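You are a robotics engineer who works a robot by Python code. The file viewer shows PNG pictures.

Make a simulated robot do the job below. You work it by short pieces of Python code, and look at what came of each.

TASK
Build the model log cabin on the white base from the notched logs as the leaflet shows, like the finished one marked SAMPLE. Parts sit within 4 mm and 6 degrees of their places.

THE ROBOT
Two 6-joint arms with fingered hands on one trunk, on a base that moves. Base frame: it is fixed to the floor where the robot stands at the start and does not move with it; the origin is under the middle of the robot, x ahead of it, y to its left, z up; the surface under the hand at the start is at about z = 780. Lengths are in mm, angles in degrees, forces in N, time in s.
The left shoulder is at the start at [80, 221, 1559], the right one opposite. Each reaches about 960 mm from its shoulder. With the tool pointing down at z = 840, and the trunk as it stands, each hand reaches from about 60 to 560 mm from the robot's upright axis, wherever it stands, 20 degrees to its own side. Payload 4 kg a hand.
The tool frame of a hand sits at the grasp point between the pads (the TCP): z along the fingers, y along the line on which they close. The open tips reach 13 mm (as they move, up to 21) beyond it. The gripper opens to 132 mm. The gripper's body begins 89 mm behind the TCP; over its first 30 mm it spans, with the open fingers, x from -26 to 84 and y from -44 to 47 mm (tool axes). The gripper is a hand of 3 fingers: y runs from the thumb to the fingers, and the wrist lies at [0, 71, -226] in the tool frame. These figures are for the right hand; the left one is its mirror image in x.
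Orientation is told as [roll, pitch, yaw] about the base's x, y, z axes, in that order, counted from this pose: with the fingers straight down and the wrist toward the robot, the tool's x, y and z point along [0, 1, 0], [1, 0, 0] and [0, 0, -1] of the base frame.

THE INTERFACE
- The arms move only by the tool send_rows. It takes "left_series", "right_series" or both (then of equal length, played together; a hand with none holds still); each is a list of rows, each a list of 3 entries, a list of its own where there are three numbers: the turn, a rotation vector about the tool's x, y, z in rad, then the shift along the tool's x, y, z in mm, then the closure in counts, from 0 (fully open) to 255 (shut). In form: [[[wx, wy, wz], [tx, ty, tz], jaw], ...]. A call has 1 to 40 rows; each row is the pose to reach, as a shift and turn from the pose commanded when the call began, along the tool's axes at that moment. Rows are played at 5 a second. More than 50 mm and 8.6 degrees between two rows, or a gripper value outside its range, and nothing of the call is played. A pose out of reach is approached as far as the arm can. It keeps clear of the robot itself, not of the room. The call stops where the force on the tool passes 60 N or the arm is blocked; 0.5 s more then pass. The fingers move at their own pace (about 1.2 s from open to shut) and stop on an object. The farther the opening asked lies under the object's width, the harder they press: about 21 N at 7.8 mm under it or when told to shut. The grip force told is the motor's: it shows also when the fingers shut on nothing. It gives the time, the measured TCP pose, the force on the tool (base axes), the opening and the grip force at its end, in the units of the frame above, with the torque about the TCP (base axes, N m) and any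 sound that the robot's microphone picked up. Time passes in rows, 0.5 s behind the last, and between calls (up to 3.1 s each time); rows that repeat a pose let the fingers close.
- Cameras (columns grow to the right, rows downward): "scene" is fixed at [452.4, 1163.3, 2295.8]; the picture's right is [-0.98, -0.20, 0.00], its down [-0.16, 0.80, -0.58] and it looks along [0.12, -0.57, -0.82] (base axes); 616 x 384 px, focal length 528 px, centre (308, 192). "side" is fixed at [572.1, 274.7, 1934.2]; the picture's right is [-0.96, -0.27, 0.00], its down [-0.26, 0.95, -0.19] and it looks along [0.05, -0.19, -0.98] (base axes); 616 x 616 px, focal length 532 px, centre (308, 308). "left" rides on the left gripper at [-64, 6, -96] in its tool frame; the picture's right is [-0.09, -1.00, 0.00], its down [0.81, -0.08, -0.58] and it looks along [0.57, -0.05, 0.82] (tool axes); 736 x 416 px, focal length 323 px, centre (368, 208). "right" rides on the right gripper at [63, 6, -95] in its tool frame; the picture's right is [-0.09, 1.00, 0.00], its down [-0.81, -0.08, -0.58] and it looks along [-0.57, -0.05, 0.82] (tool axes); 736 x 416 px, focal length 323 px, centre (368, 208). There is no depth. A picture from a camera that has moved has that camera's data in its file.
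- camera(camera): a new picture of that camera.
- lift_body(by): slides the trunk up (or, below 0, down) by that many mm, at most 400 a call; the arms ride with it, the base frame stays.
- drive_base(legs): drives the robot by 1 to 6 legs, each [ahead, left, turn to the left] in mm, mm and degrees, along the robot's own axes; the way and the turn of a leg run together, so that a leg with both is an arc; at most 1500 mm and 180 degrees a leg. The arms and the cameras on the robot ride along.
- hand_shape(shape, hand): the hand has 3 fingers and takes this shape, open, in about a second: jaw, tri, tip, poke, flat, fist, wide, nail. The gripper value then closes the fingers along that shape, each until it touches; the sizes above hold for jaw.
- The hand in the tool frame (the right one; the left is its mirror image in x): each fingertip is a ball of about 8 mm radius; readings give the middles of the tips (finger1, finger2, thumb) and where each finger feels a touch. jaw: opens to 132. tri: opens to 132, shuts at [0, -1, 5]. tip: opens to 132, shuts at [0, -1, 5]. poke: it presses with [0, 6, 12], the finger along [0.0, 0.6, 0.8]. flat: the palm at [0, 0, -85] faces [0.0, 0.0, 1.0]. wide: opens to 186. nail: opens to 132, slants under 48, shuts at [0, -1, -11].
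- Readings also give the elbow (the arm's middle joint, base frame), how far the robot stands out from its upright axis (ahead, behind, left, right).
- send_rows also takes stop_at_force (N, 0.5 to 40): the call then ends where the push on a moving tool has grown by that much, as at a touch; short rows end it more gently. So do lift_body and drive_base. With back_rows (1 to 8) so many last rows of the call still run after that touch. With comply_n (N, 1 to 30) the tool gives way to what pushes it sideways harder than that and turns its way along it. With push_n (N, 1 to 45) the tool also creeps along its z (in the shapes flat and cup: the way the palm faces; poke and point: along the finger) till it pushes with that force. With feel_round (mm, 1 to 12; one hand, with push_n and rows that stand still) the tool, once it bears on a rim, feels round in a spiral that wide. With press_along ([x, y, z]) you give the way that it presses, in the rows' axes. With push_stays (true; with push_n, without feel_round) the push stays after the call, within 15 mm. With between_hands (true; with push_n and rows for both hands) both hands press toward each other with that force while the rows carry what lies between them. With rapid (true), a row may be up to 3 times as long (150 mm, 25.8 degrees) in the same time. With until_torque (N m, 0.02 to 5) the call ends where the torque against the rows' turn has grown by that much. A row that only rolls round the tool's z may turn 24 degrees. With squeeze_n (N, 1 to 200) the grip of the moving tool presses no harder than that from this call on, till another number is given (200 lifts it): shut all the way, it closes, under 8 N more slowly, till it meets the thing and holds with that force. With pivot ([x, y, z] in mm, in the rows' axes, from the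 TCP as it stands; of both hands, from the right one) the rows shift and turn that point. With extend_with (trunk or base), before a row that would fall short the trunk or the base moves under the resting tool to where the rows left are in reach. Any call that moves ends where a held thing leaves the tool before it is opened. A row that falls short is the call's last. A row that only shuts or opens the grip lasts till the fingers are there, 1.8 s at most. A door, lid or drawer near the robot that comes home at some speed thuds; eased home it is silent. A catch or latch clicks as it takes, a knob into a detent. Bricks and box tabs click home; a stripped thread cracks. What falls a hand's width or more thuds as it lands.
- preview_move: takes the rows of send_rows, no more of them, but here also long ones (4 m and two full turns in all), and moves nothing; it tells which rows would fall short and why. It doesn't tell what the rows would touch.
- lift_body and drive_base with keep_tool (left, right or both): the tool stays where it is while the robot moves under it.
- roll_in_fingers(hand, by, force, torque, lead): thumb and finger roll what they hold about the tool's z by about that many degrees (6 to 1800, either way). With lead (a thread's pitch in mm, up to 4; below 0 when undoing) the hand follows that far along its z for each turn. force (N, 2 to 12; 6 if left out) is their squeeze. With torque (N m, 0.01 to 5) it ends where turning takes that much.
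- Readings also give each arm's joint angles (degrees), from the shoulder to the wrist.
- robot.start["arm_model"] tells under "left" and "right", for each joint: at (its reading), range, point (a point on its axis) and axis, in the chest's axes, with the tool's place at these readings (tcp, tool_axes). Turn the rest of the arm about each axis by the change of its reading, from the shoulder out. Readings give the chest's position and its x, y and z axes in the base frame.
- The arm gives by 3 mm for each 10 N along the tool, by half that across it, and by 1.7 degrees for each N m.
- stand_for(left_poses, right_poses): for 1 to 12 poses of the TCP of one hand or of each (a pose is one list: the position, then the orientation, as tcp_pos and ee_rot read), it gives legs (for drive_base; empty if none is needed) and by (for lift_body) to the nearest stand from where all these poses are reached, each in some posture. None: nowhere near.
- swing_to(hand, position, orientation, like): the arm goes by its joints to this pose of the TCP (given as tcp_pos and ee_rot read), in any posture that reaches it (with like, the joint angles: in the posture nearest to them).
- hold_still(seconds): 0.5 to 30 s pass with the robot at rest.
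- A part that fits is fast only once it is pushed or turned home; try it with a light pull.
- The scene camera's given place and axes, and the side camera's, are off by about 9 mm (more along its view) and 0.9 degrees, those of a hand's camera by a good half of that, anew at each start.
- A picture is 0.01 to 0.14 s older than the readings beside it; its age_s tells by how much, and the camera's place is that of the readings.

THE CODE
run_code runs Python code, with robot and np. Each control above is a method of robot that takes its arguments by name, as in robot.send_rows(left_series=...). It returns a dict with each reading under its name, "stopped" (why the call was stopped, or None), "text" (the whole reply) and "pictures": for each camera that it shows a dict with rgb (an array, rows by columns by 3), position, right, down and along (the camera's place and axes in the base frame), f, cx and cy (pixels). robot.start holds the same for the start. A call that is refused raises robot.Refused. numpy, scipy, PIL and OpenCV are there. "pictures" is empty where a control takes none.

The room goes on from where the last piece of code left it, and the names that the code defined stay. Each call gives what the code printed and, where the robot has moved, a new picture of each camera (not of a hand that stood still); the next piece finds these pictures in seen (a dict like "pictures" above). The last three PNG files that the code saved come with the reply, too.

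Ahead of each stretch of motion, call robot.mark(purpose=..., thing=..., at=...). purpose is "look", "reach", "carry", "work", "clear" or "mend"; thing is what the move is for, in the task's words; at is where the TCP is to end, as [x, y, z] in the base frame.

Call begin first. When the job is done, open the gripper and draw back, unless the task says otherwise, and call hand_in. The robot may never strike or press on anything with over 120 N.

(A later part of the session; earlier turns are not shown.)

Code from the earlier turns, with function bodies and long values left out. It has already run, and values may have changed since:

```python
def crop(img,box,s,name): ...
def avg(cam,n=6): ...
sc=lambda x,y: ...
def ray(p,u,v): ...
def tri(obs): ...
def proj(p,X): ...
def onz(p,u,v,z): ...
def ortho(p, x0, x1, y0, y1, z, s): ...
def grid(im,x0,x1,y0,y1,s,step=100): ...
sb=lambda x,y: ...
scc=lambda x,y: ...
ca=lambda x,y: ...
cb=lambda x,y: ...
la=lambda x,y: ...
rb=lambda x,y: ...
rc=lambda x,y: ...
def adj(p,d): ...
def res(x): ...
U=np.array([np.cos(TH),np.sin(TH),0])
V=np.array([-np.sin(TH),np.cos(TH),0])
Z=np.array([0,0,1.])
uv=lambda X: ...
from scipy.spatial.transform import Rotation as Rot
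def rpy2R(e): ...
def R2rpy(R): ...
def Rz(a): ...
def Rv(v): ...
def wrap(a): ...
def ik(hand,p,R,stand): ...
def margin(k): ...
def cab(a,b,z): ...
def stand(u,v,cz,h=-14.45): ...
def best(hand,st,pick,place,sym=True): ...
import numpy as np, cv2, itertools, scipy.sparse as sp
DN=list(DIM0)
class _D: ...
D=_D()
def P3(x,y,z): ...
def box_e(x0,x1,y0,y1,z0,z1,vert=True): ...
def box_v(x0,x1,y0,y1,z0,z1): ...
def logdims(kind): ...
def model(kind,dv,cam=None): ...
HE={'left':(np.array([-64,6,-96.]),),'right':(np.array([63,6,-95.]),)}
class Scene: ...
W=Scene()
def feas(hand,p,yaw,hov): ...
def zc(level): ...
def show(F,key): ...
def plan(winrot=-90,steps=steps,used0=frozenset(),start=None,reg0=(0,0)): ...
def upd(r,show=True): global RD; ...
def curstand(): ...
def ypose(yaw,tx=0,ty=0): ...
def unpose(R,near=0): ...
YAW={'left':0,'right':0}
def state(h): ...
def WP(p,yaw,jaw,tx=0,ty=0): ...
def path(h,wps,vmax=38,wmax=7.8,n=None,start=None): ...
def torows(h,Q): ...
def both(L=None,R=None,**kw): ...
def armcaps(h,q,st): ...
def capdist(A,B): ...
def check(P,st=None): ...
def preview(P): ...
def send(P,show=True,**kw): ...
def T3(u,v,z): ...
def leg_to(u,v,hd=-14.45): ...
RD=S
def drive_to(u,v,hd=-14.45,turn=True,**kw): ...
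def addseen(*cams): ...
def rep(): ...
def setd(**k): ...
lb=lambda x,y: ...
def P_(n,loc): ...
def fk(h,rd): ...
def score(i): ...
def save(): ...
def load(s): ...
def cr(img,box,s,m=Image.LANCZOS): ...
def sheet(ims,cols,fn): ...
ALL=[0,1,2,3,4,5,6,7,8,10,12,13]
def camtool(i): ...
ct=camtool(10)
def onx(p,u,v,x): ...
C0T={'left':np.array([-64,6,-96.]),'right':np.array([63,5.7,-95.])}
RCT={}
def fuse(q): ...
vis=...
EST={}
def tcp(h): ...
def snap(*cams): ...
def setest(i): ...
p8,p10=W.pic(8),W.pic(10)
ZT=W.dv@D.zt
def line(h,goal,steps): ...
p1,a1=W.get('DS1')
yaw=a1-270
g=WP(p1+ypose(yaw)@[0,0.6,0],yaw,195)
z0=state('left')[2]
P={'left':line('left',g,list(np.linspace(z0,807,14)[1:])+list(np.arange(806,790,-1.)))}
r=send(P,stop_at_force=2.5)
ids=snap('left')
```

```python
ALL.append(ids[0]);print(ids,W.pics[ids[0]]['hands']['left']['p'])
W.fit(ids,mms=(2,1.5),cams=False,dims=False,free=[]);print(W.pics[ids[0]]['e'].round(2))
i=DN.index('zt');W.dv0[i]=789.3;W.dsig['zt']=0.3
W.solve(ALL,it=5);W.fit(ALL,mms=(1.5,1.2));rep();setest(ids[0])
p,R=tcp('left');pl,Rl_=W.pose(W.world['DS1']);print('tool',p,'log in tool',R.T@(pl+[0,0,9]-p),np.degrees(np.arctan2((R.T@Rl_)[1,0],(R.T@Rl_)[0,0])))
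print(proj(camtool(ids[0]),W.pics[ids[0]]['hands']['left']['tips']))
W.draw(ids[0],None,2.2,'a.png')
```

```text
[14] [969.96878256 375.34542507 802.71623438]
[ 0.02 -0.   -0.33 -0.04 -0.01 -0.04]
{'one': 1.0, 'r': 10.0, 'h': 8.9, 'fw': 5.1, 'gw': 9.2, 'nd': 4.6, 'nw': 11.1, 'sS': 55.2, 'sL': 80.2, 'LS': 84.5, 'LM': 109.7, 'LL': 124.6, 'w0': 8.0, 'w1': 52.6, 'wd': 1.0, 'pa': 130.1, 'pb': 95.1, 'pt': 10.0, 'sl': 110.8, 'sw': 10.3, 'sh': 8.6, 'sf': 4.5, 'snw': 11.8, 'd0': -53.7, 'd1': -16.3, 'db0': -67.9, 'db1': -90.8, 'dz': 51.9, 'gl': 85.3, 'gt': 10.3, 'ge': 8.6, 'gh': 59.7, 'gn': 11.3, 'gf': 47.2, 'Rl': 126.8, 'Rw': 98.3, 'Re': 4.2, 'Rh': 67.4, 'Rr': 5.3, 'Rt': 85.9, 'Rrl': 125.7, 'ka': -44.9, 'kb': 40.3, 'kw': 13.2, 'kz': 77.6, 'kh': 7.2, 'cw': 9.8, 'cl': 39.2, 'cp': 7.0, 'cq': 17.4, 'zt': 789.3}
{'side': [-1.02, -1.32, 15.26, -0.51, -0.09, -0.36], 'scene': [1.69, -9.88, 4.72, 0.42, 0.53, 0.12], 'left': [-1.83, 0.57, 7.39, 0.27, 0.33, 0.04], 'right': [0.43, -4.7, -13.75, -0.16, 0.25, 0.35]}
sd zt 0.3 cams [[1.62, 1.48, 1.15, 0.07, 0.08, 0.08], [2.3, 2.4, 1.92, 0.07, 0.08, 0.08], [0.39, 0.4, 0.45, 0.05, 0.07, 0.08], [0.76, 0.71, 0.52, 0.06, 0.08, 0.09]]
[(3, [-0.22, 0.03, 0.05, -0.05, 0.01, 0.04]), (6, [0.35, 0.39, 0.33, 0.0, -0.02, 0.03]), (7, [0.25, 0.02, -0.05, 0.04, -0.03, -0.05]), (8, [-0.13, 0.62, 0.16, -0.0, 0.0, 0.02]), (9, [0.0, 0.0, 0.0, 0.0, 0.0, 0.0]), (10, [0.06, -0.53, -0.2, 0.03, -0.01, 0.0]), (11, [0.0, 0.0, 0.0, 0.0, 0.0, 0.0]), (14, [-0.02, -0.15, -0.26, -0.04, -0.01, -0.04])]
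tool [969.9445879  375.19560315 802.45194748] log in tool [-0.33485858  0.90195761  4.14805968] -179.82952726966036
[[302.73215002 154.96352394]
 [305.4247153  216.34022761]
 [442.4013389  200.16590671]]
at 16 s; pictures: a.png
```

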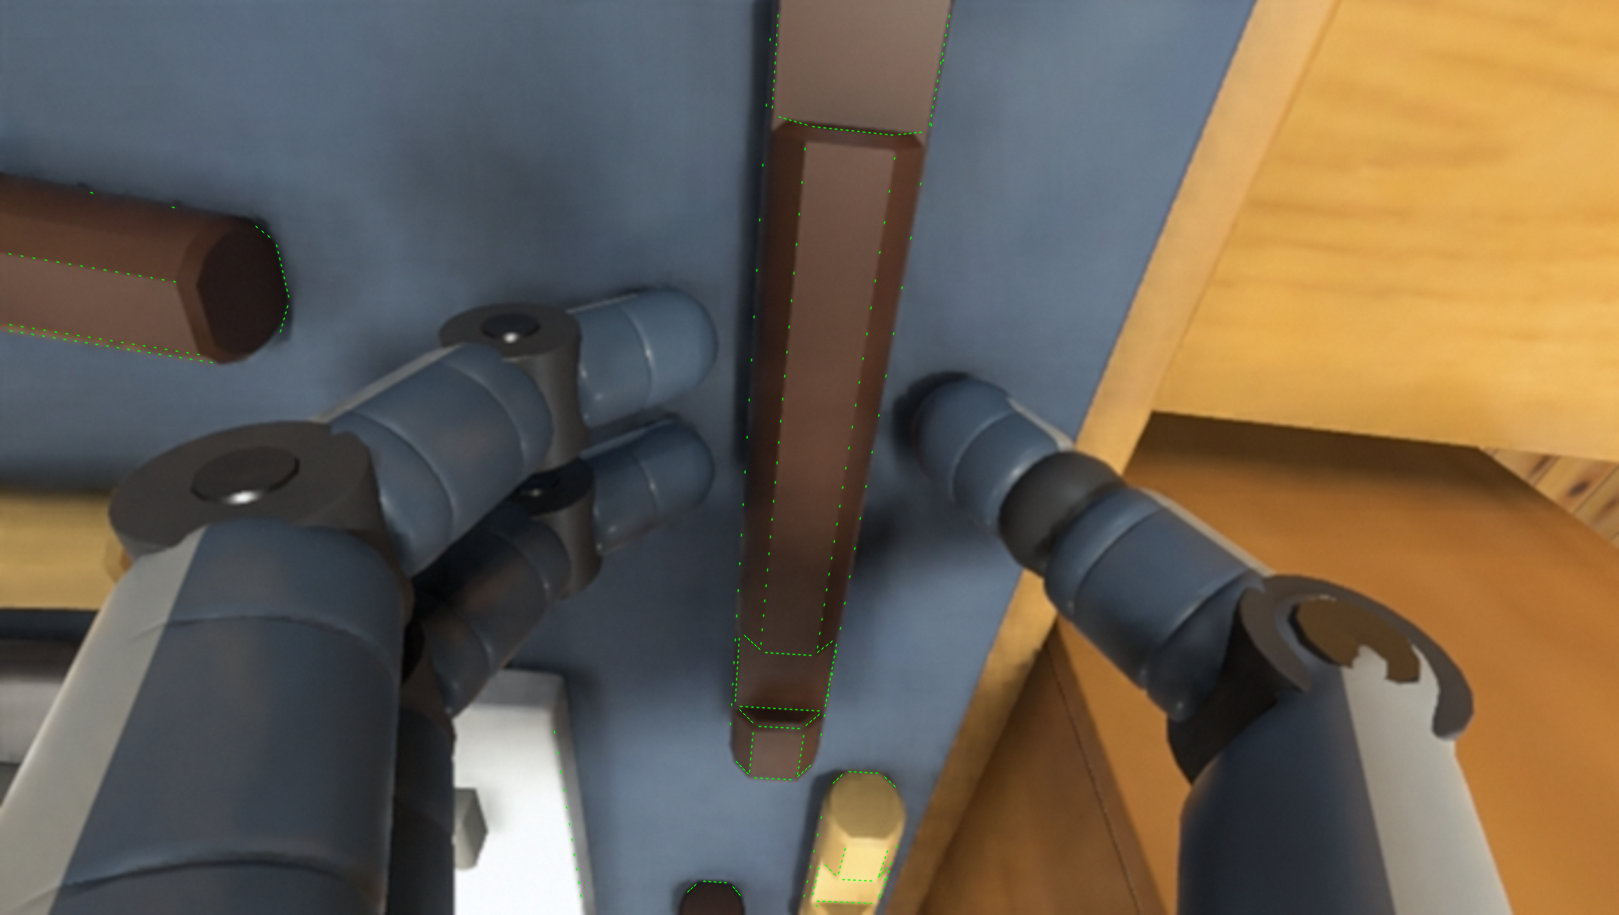

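```python
ZT=W.dv@D.zt;CC,CA=W.get('BASE');ZP=ZT+10;print(CC,CA)
def hold(name,h,sig=(1.5,1.5,1.5,4,2,1.5),center=True):
    """register a part as held, from its last pose"""
    k=W.world[name];p,R=W.pose(k,W.pics[-1]);pt_,Rt=GRASP[h];W.add(name,W.inst[k]['kind'],Rt.T@(p-pt_),Rt.T@R,mode='held',hand=h,sig=sig)
GRASP={}
def toolfor(name,p,R):
    """tool pose that brings the held part to (p,R)"""
    I=W.inst[W.world[name]];Rt=R@I['R'].T;return p-Rt@I['p'],Rt
def wp_of(p,R,near,jaw): return np.r_[p,unpose(R,near),jaw]
def cat(*Ps):
    return {h:np.vstack([P[h] for P in Ps]) for h in Ps[0]}
s=state('left');p1,a1=W.get('DS1');yaw=a1-270
g=WP(np.r_[(p1+ypose(yaw)@[0,0.6,0])[:2],ZT+14],yaw,195);gc=g.copy();gc[6]=255
GRASP['left']=(g[:3],ypose(yaw));hold('DS1','left')
pt_,Rt=toolfor('DS1',cab(80,0,ZP+16),Rz(CA+90));hv=wp_of(pt_,Rt,yaw,255);print(hv)
up=gc.copy();up[2]+=38;mid=(up+hv)/2;mid[2]=ZT+66;h2=hv.copy();h2[2]+=18
Rr=[WP(T3(815,90,1060),75,60,0,-22),WP(T3(740,-110,990),74,60,0,-18)]
QR=path('right',Rr);QL=path('left',[up,mid,h2,hv],start=gc,n=len(QR));QR=path('right',Rr,n=len(QL))
P=cat({'left':np.array([g,gc]),'right':np.tile(state('right'),(2,1))},{'left':QL,'right':QR});check(P)
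robot.mark(purpose='carry',thing='first dark short log',at=hv[:3].tolist())
r=send(P,squeeze_n=12);print(r['left_fingertips']);ids=snap('left','right','side')
im=np.ascontiguousarray(W.pics[ids[1]]['rgb'][::-1,::-1]);cr(im,(230,60,530,260),5).save('a.png')
```

```text
[756.38952705 248.98692792 789.30273263] -13.438286169624035
[ 8.33615619e+02  2.30534536e+02  8.29302733e+02 -1.93438286e+02
  5.47180083e-09 -4.31091873e-08  2.55000000e+02]
rows 14 arms apart 236 {'left': (np.float64(3.9), 3, 5, [-27.0, 25.0, 67.0, 21.0, -58.0, 146.0]), 'right': (np.float64(17.8), 4, 6, [-30.0, 30.0, 85.0, -27.0, -81.0, -116.0])}
t 21.4 stopped: None chest [233.9, 413.4, 1401.9] base [228.0, 418.5, -14.6]
  left [834.0, 230.5, 829.1] [-0.2, -0.1, 166.3] F [0.0, 0.4, -0.7] w 16.0 gf 11.8 j [-27.4, 25.4, 0.0, 67.2, -21.3, -57.8, -145.8]
  right [687.3, -290.6, 991.0] [-18.0, -0.2, 74.0] F [-0.2, -0.7, -0.3] w 102.2 gf 0.0 j [30.1, 29.7, 0.0, 85.7, -26.9, -81.0, -116.3]
  * ['left_touch: [[-10.7, 10.8, 4.8], [11.5, 11.4, 4.7], [-0.2, -8.9, 4.1]]', "left joints allow a turn about the tool's z of: [20.0, -80.0]", "right joints allow a turn about the tool's z of: [60.0, -50.0]"]
[[-11.8, 15.8, 4.7], [12.2, 16.0, 4.7], [0.4, -15.8, 4.6]]
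at 21 s; pictures: scene, right, left, side, a.png
```

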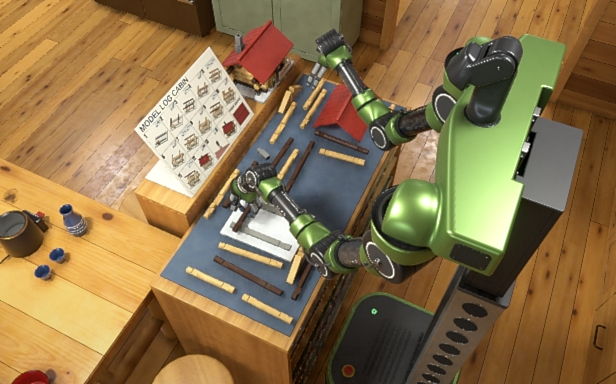

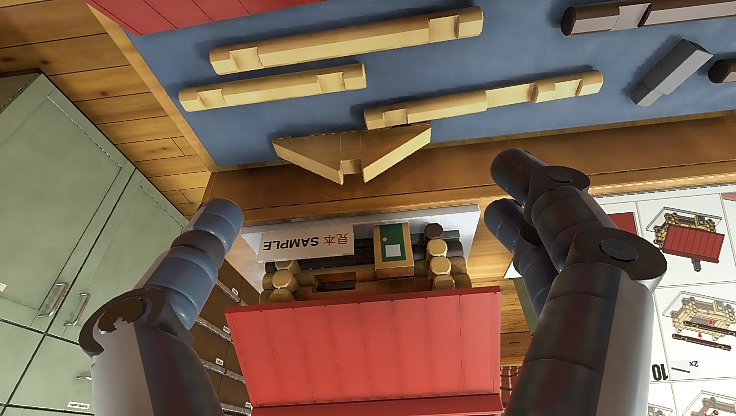

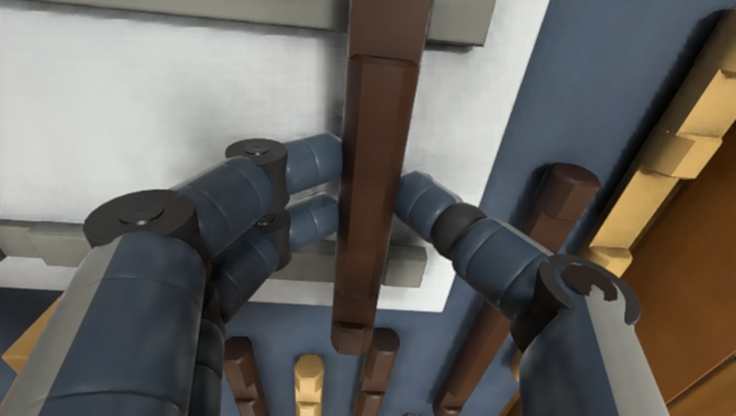

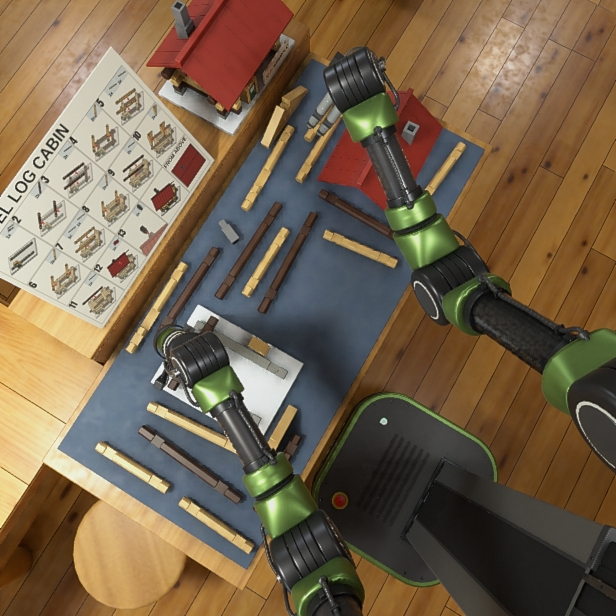

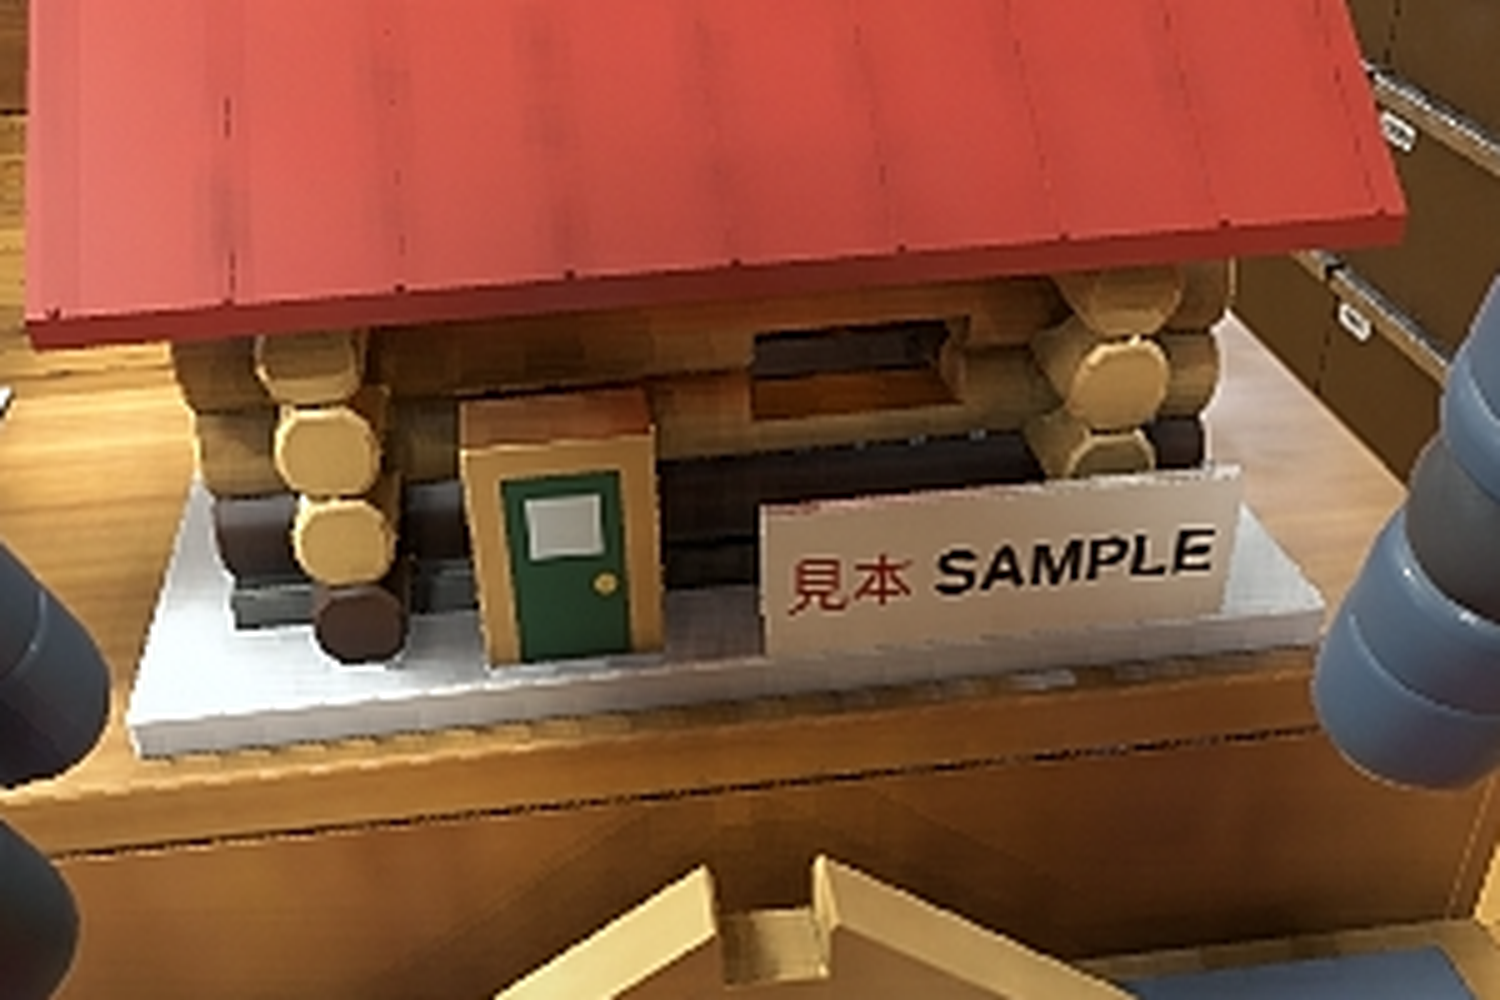

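```python
ALL+=ids[:2];W.fit(ids[:2],mms=(3,2,1.5),cams=False,dims=False,free=[W.world['DS1']]);W.solve(ALL);W.fit(ids[:2],mms=(1.5,1.2),cams=False,dims=False,free=[W.world['DS1']]);W.solve(ALL);rep();setest(ids[0]);setest(ids[1])
def incab(p,R):
    pb,ab=W.get('BASE');M=Rz(-ab)@R;e=Rot.from_matrix(M).as_euler('ZYX',degrees=True)
    return np.r_[Rz(-ab)@(p-pb)-[0,0,10],e].round(2)
def heldpose(name):
    I=W.inst[W.world[name]];p,R=tcp(I['hand']);return p+R@I['p'],R@I['R']
I=W.inst[W.world['DS1']];print(I['p'].round(2),I['p0'].round(2),incab(*heldpose('DS1')),W.sd[W.ik[W.world['DS1']]:][:6].round(2))
W.draw(ids[0],None,2.2,'a.png');W.draw(ids[1],(150,0,736,210),2.8,'b.png')
```

```text
{'one': 1.0, 'r': 10.0, 'h': 9.0, 'fw': 5.1, 'gw': 9.2, 'nd': 4.5, 'nw': 11.1, 'sS': 55.0, 'sL': 80.3, 'LS': 84.4, 'LM': 109.6, 'LL': 124.7, 'w0': 8.0, 'w1': 53.1, 'wd': 1.0, 'pa': 130.2, 'pb': 95.1, 'pt': 9.8, 'sl': 110.8, 'sw': 10.7, 'sh': 8.1, 'sf': 4.5, 'snw': 12.1, 'd0': -53.8, 'd1': -16.4, 'db0': -67.5, 'db1': -90.7, 'dz': 52.0, 'gl': 85.2, 'gt': 10.3, 'ge': 8.7, 'gh': 60.0, 'gn': 11.4, 'gf': 47.2, 'Rl': 126.4, 'Rw': 98.3, 'Re': 4.2, 'Rh': 67.7, 'Rr': 5.3, 'Rt': 86.0, 'Rrl': 125.1, 'ka': -45.2, 'kb': 40.3, 'kw': 13.2, 'kz': 77.6, 'kh': 7.2, 'cw': 9.8, 'cl': 39.5, 'cp': 7.0, 'cq': 17.5, 'zt': 789.4}
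{'side': [1.39, -2.31, 16.0, -0.55, -0.23, -0.4], 'scene': [3.82, -11.7, 4.83, 0.37, 0.45, 0.09], 'left': [-1.46, 0.46, 7.33, 0.24, 0.28, -0.04], 'right': [0.72, -4.4, -14.2, -0.04, 0.31, 0.34]}
sd zt 0.29 cams [[1.49, 1.35, 0.93, 0.06, 0.07, 0.05], [2.11, 2.37, 1.68, 0.07, 0.07, 0.06], [0.33, 0.35, 0.39, 0.04, 0.06, 0.05], [0.5, 0.55, 0.47, 0.06, 0.06, 0.06]]
[(7, [0.07, -0.04, -0.0, 0.0, 0.0, -0.04]), (8, [0.04, 0.63, -0.09, 0.01, -0.02, 0.02]), (9, [0.0, 0.0, 0.0, 0.0, 0.0, 0.0]), (10, [0.07, -0.47, -0.28, 0.04, -0.02, 0.01]), (11, [0.0, 0.0, 0.0, 0.0, 0.0, 0.0]), (14, [-0.12, -0.15, -0.34, -0.02, -0.01, -0.03]), (15, [0.04, 0.08, 0.47, -0.05, 0.07, -0.02]), (16, [-0.4, 0.04, 0.19, 0.04, 0.04, -0.02])]
[-0.62  0.34 14.48] [-0.  -0.6 14. ] [78.82  1.04 15.51 89.28  0.6  -2.83] [0.46 0.48 0.81 2.2  0.57 0.15]
at 21 s; pictures: a.png, b.png
```

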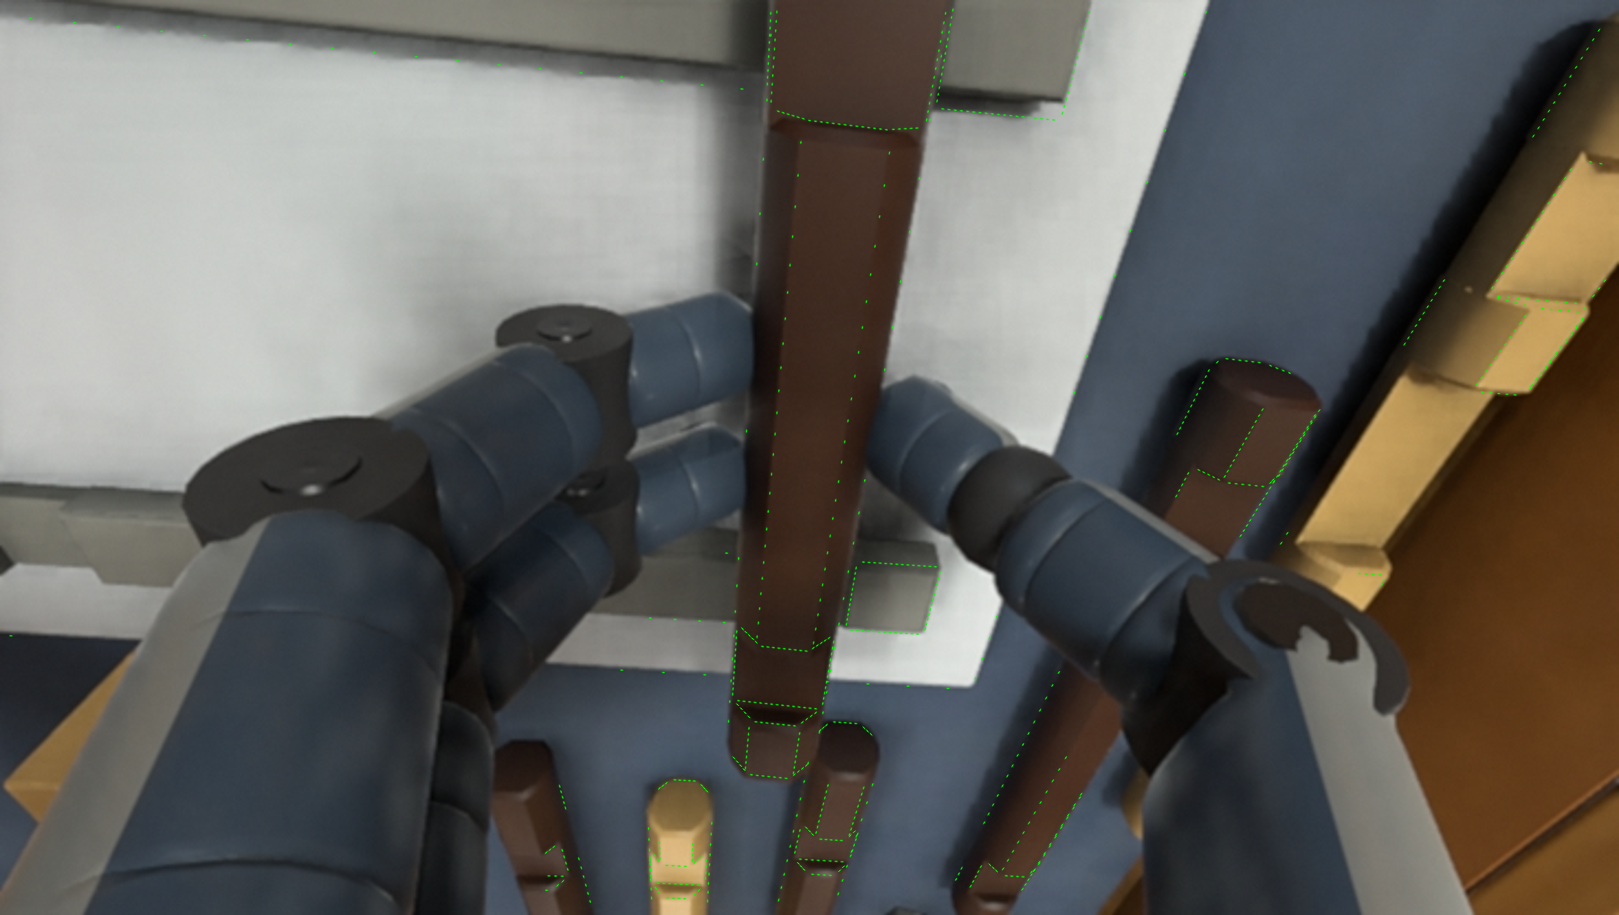

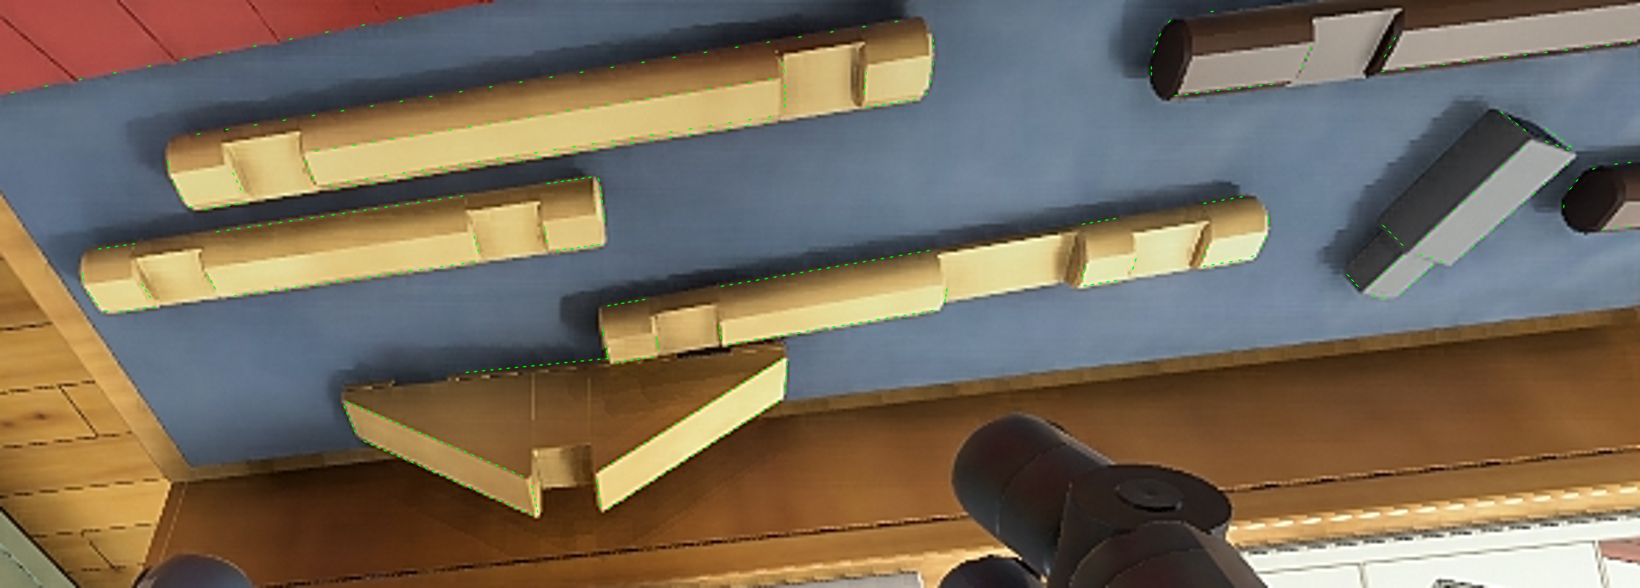

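```python
setd(sw=(9.3,.15),sh=(9,.15),pt=(10,.2))
W.inst[W.world['DS1']]['sig']=(1.5,1.5,1,1,1,1.5)
W.solve(ALL);W.fit(ALL,mms=(1.2,1.0));rep();setest(ids[0]);setest(ids[1]);CC,CA=W.get('BASE');print(CC,CA)
I=W.inst[W.world['DS1']];print(I['p'].round(2),incab(*heldpose('DS1')))
W.draw(ids[0],(150,0,560,330),4,'a.png')
```

```text
{'one': 1.0, 'r': 10.1, 'h': 9.0, 'fw': 5.1, 'gw': 9.2, 'nd': 4.4, 'nw': 11.2, 'sS': 55.1, 'sL': 80.2, 'LS': 84.5, 'LM': 109.6, 'LL': 124.6, 'w0': 7.8, 'w1': 52.9, 'wd': 1.0, 'pa': 130.2, 'pb': 95.0, 'pt': 10.0, 'sl': 110.3, 'sw': 9.6, 'sh': 9.1, 'sf': 4.5, 'snw': 12.1, 'd0': -53.5, 'd1': -16.0, 'db0': -68.3, 'db1': -91.0, 'dz': 51.8, 'gl': 85.2, 'gt': 10.3, 'ge': 8.6, 'gh': 60.0, 'gn': 11.5, 'gf': 47.1, 'Rl': 126.3, 'Rw': 98.3, 'Re': 4.1, 'Rh': 67.6, 'Rr': 5.3, 'Rt': 85.9, 'Rrl': 125.1, 'ka': -45.2, 'kb': 40.2, 'kw': 13.2, 'kz': 77.5, 'kh': 7.2, 'cw': 9.8, 'cl': 39.4, 'cp': 7.0, 'cq': 17.4, 'zt': 789.4}
{'side': [0.62, -2.78, 16.01, -0.59, -0.2, -0.38], 'scene': [3.09, -11.2, 4.95, 0.38, 0.47, 0.12], 'left': [-1.25, 0.48, 7.4, 0.24, 0.25, -0.01], 'right': [0.81, -4.58, -14.24, -0.03, 0.29, 0.36]}
sd zt 0.29 cams [[1.49, 1.35, 0.93, 0.06, 0.07, 0.05], [2.11, 2.36, 1.68, 0.07, 0.07, 0.06], [0.33, 0.34, 0.38, 0.04, 0.06, 0.05], [0.5, 0.54, 0.46, 0.06, 0.06, 0.06]]
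[(7, [0.02, -0.14, -0.06, 0.0, 0.0, -0.05]), (8, [0.07, 0.75, 0.05, 0.02, -0.03, 0.02]), (9, [0.0, 0.0, 0.0, 0.0, 0.0, 0.0]), (10, [0.12, -0.34, -0.26, 0.03, -0.03, 0.0]), (11, [0.0, 0.0, 0.0, 0.0, 0.0, 0.0]), (14, [-0.08, 0.0, -0.24, -0.03, -0.01, -0.05]), (15, [-0.05, -0.41, 0.12, -0.05, 0.08, -0.0]), (16, [-0.4, 0.21, 0.25, 0.04, 0.05, -0.01])]
[756.68420345 249.27950601 789.35317661] -13.407068462249685
[-0.71  0.65 14.19] [78.45  0.15 15.45 89.34  0.19 -0.21]
at 21 s; pictures: a.png
```

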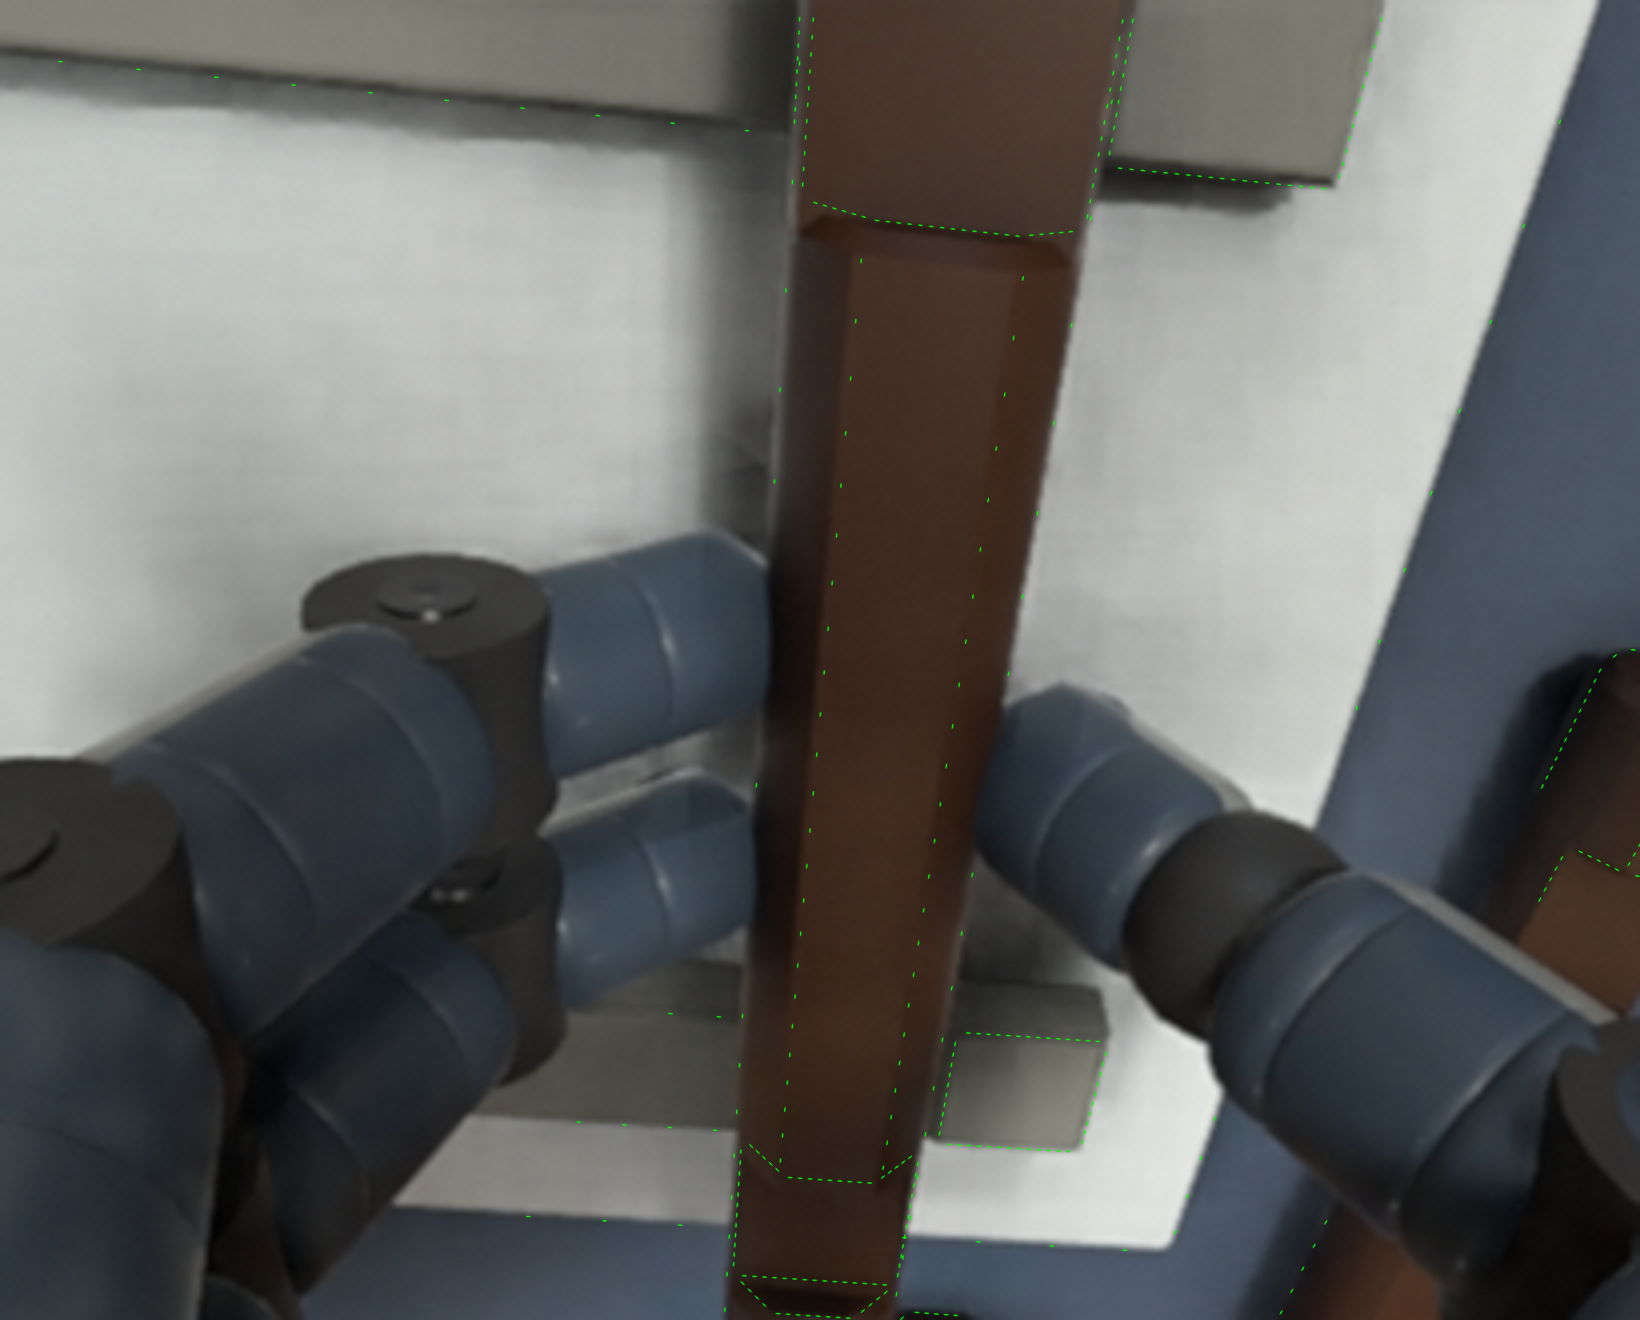

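```python
def seat_goal(name,a,b,z,ang,level=False):
    """tool way point that seats the held part; the tool keeps its tilt unless level"""
    I=W.inst[W.world[name]];h=I['hand'];p,R=heldpose(name);pt_,Rt=tcp(h);tgt=cab(a,b,ZP+z)
    if level: Rn=Rz(CA+ang)@I['R'].T
    else:
        cur=np.degrees(np.arctan2(R[1,0],R[0,0]));s=state(h);Rn=ypose(s[3]+wrap(CA+ang-cur),*TILT[h])
    Rp=Rn@I['R'];c=np.array([0,0,4.5]);return wp_of(tgt+c-Rp@c-Rn@I['p'],Rn,YAW[h],255)
TILT={'left':(0,0),'right':(0,0)}
def lower(name,a,b,z,ang,f=3,level=False,over=2.5):
    h=W.inst[W.world[name]]['hand'];g=seat_goal(name,a,b,z,ang,level);s=state(h);z0=s[2];zs=[]
    zz=z0-1
    while zz>g[2]-over:
        zs.append(zz);zz-=3 if zz-g[2]>12 else 1.5 if zz-g[2]>2.5 else 1
    Q=np.tile(g,(len(zs),1));Q[:,2]=zs
    k=max(1,int(np.ceil(np.abs(g-s)[[0,1,3,4,5]].max()/2)))
    for i in range(min(k,3)):Q[i,[0,1,3,4,5]]=(s+(g-s)*(i+1)/min(k,3))[[0,1,3,4,5]]
    P={h:Q};check(P);print('goal',g.round(2),'from',s.round(2))
    r=send(P,stop_at_force=f);print('height over seat',round(r[h+'_tcp_pos'][2]-g[2],1),'torque',r[h+'_ft_torque']);return g
def look(h,name=None,extra=(),glob=True):
    ids=snap(h,*extra);fr=[W.world[name]] if name else []
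    W.fit(ids[:1],mms=(2.5,1.5,1.2),cams=False,dims=False,free=fr);setest(ids[0]);print('pic',ids,'e',W.pics[ids[0]]['e'].round(2))
    if name:I=W.inst[W.world[name]];print(name,'in hand',I['p'].round(2),'cabin',incab(*heldpose(name)) if I['mode']=='held' else '')
    return ids
robot.mark(purpose='carry',thing='first dark short log',at=cab(80,0,ZP+14).tolist())
g=lower('DS1',80,0,0,90);ids=look('left','DS1');W.draw(ids[0],None,2,'a.png')
```

```text
rows 12 arms apart 263 {'left': (np.float64(26.7), 0, 1, [-27.0, 26.0, 63.0, 22.0, -55.0, 144.0])}
goal [ 835.    229.86  813.49 -193.09    0.      0.    255.  ] from [ 8.3352e+02  2.3037e+02  8.2899e+02 -1.9375e+02 -9.0000e-02 -8.0000e-02
  2.5500e+02]
t 24.6 stopped: stopped in row 12 (left hand): the force on the tool changed by as much as was asked; the commanded pose now lies on the row's line, as far along as the tool got chest [233.8, 413.3, 1401.9] base [228.0, 418.5, -14.6]
  left [834.9, 229.8, 814.2] [-0.2, 0.0, 166.9] F [-0.3, 0.9, 1.1] w 15.6 gf 12.2 j [-27.4, 26.0, 0.0, 63.7, -22.3, -55.4, -144.1]
  right [687.7, -290.3, 990.5] [-18.0, -0.2, 73.9] F [-0.6, -0.4, -0.4] w 102.2 gf 0.1 j [30.1, 29.7, 0.0, 85.7, -27.0, -81.0, -116.3]
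  * ['left_touch: [[-11.6, 10.6, 5.5], [12.2, 9.7, 5.2], [0.2, -10.3, 5.1]]', "left joints allow a turn about the tool's z of: [20.0, -70.0]", "stopped in row 12 (left hand): the force on the tool changed by as much as was asked; the commanded pose now lies on the row's line, as far along as the tool got"]
height over seat 0.7 torque [-0.02, -0.01, 0.0]
pic [18] e [ 0.17 -0.46 -0.14 -0.02  0.06 -0.04]
DS1 in hand [-0.84  0.08 13.95] cabin [8.097e+01 1.000e-02 9.900e-01 8.998e+01 7.000e-02 4.000e-02]
at 25 s; pictures: scene, left, side, a.png
```

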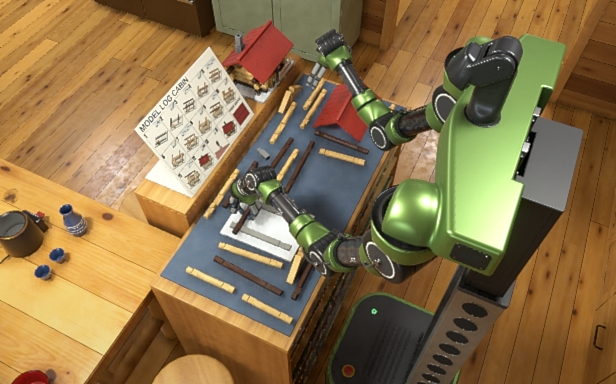

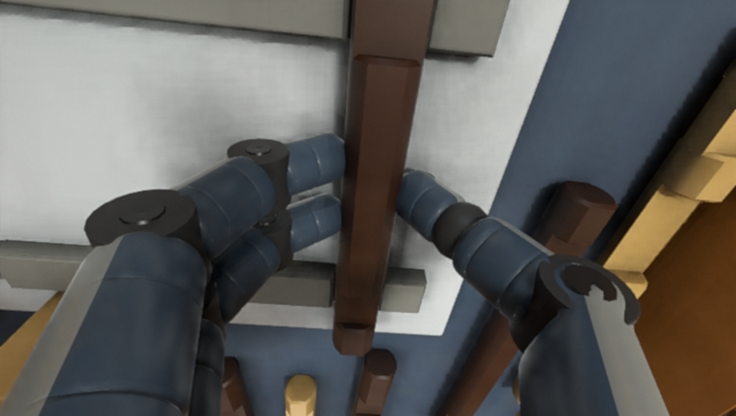

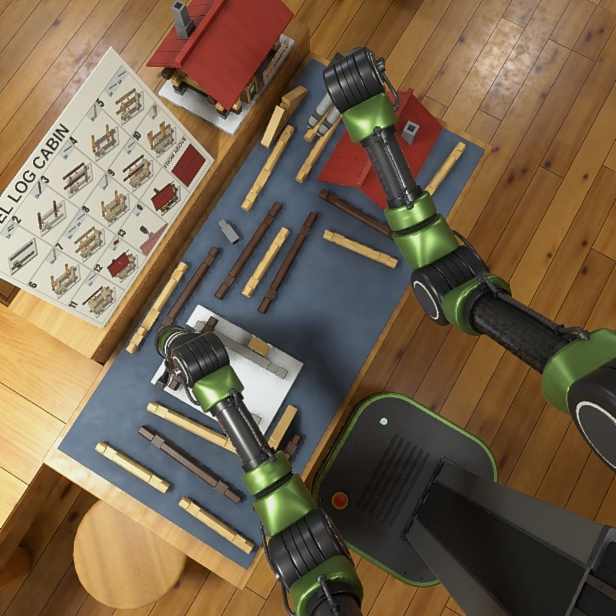

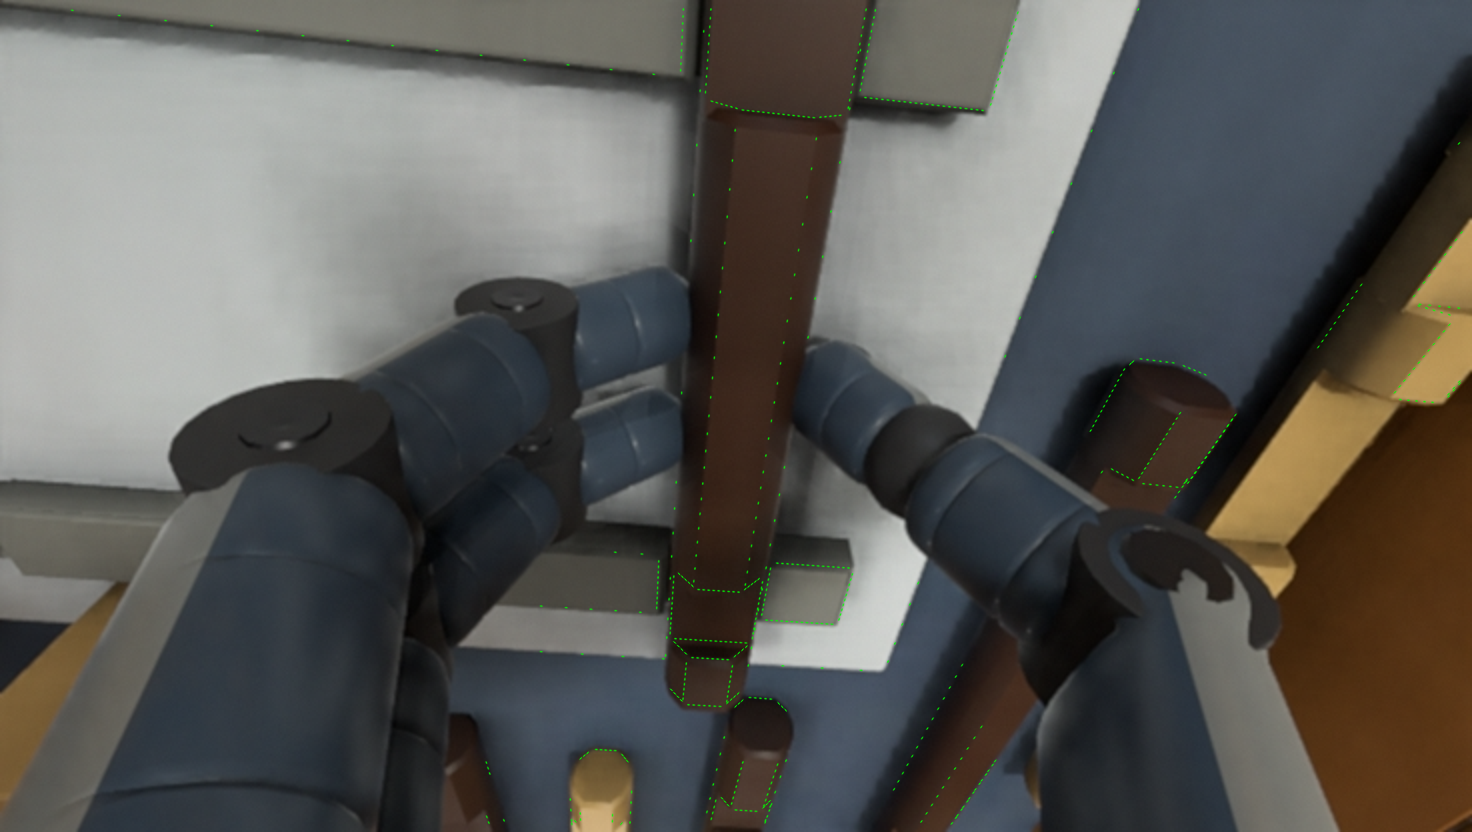

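```python
def handsph(h,w):
    """spheres (centre, radius) of the hand in the tool frame at opening w"""
    S_=[];m=1 if h=='right' else -1;sl=np.radians(40+0.33*(31-w))
    for x,sg in((12,1),(-12,1),(0,-1)):
        t=np.array([x,sg*(w/2+8),4.6]);dp=t+22.5*np.array([0,sg*np.sin(sl),-np.cos(sl)]);kn=np.array([x,sg*(47+0.17*(w-31)),-45]);b=np.array([x,sg*30,-90])
        for a,c,r0,r1,n in((t,dp,8.3,8.6,9),(dp,kn,9.7,10.5,8),(kn,b,13.5,13,8)):
            for f in np.linspace(0,1,n):S_.append(np.r_[a+(c-a)*f,r0+(r1-r0)*f])
    S_+=[[0,0,-130,50],[m*68,6,-108,20],[m*45,6,-122,15],[0,30,-175,52],[0,71,-226,75]]
    return np.array(S_)
def boxH(lo,hi): return np.array([np.r_[s*ax,-(hi[i] if s>0 else -lo[i])] for i,ax in enumerate((U,V,Z)) for s in(1,-1)])
def obstacles(skip=()):
    out=[('shelf',boxH((911,-335,700),(1200,545,855))),('sample',boxH((912,-275,850),(1120,-10,1045)))]
    n=-0.862*U+0.507*Z;out.append(('leaflet',np.vstack([boxH((900,50,850),(1200,485,1130)),np.r_[n,-n@T3(922,0,864)]])))
    for name,k in W.world.items():
        I=W.inst[k]
        if name in skip or I['mode']=='held':continue
        p,R=W.pose(k)
        for H in W.hulls(I['kind']):N=H[:,:3]@R.T;out.append((name,np.c_[N,H[:,3]-N@p]))
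    return out
def heldsph(name):
    I=W.inst[W.world[name]];k=I['kind']
    if k in'SMLW':L=W.dv@logdims(k)[1];S_=np.array([[x,0,9,9.5] for x in np.linspace(-L+8,L-8,25)])
    elif k=='G':S_=np.array([[x,0,9,9.5] for x in np.linspace(-77,77,17)])
    elif k=='R':S_=np.array([[x,y,67-abs(y)*0.645,3] for x in np.linspace(-124,124,12) for y in np.linspace(-96,96,11)])
    else:S_=np.array([[x,0,10,10] for x in(-8,5,20,30)])
    return np.c_[I['p']+S_[:,:3]@I['R'].T,S_[:,3]]
def wof(j):return max(16,132*(1-j/255))
def clear(h,Q,skip=(),held=None,sub=3,verbose=True,w=None):
    Q=np.atleast_2d(Q);ob=obstacles(skip);res={}
    QQ=[Q[0]]+[a+(b-a)*t for a,b in zip(Q[:-1],Q[1:]) for t in np.arange(1,sub+1)/sub]
    for i,q in enumerate(QQ):
        R=ypose(*q[3:6])
        for tag,S_ in(('',handsph(h,w or wof(q[6]))),)+((('*',heldsph(held)),) if held else ()):
            X=q[:3]+S_[:,:3]@R.T;d=(X[:,2]-S_[:,3]-ZT).min();key=tag+'table'
            if d<res.get(key,(1e9,))[0]:res[key]=(d,i/sub)
            for n,H in ob:
                d=((X@H[:,:3].T+H[:,3]).max(1)-S_[:,3]).min();key=tag+n
                if d<res.get(key,(1e9,))[0]:res[key]=(d,i/sub)
    o=sorted(res.items(),key=lambda x:x[1][0])
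    if verbose:print('clear',[(n,round(float(d),1),round(i,1)) for n,(d,i) in o[:7] if d<40])
    return {n:d for n,(d,i) in o}
def release(name,a=None,b=None,z=None,ang=None):
    I=W.inst[W.world[name]];p,R=heldpose(name);yaw=np.degrees(np.arctan2(R[1,0],R[0,0]));flip=R[2,2]<0
    if z is None:W.add(name,I['kind'],p,Rz(yaw))
    else:
        p=p+R@[0,0,9]-[0,0,9];p[2]=ZP+z;W.add(name,I['kind'],p,Rz(yaw),mode='free',sig=(1,1,.7,.01,.01,.6))
def graspwp(name,yaw0,off=0,z=14,jaw=185,tx=0,dy=0):
    p,a=W.get(name);yaw=yaw0+((a-90-yaw0+90)%180-90);R=ypose(yaw,tx,0)
    c=p+Rz(a)@[off,0,z-4.6]
    return WP(c-R@[0,dy,4.6],yaw,jaw,tx,0)
ALL.append(ids[0]);release('DS1',z=0.5)
s=state('left');op=s.copy();op[6]=195;g=graspwp('G1',-193,0,41,175);print(g)
up=op.copy();up[2]+=40;hv=g.copy();hv[2]=ZT+88;mid=(up+hv)/2;mid[2]=ZT+95;h2=g.copy();h2[2]+=22
P={'left':np.vstack([op,path('left',[up,mid,hv,h2,g],start=op,vmax=32)])};check(P);clear('left',P['left']);clear('left',g)
robot.mark(purpose='reach',thing='gable that blocks the second dark short log',at=g[:3].tolist())
r=send(P);ids=look('left',extra=('side',));W.draw(ids[0],None,2,'a.png')
```

```text
[ 622.85727745  361.6097742   830.35317665 -192.41436197    0.
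    0.          175.        ]
rows 13 arms apart 227 {'left': (np.float64(22.8), 4, 9, [-36.0, -13.0, 114.0, 25.0, -70.0, 140.0])}
clear [('BASE', 2.0, 0.0), ('DS1', 5.0, 0.0), ('G1', 7.2, 9.0), ('DS2', 10.1, 12.0), ('table', 12.0, 0.0), ('LL1', 28.2, 12.0), ('DM1', 32.4, 0.0)]
clear [('BASE', 8.9, 0.0), ('DS2', 10.1, 0.0), ('G1', 10.1, 0.0), ('table', 28.2, 0.0), ('LL1', 28.2, 0.0)]
t 28.6 stopped: None chest [232.4, 413.9, 1401.2] base [228.0, 418.5, -14.6]
  left [622.5, 362.4, 830.4] [0.1, -0.1, 167.9] F [-0.2, -0.5, 0.2] w 41.4 gf 0.1 j [-36.0, -12.7, 0.0, 113.9, -25.2, -69.8, -139.4]
  right [687.5, -290.1, 990.8] [-18.0, -0.1, 74.1] F [-0.2, 0.3, 0.2] w 102.2 gf 0.0 j [30.1, 29.8, 0.0, 85.4, -27.0, -80.9, -116.2]
  * ["left joints allow a turn about the tool's z of: [20.0, -70.0]"]
pic [19, 20] e [-1.13  0.28 -0.11  0.06  0.06  0.  ]
at 29 s; pictures: scene, left, side, a.png
```

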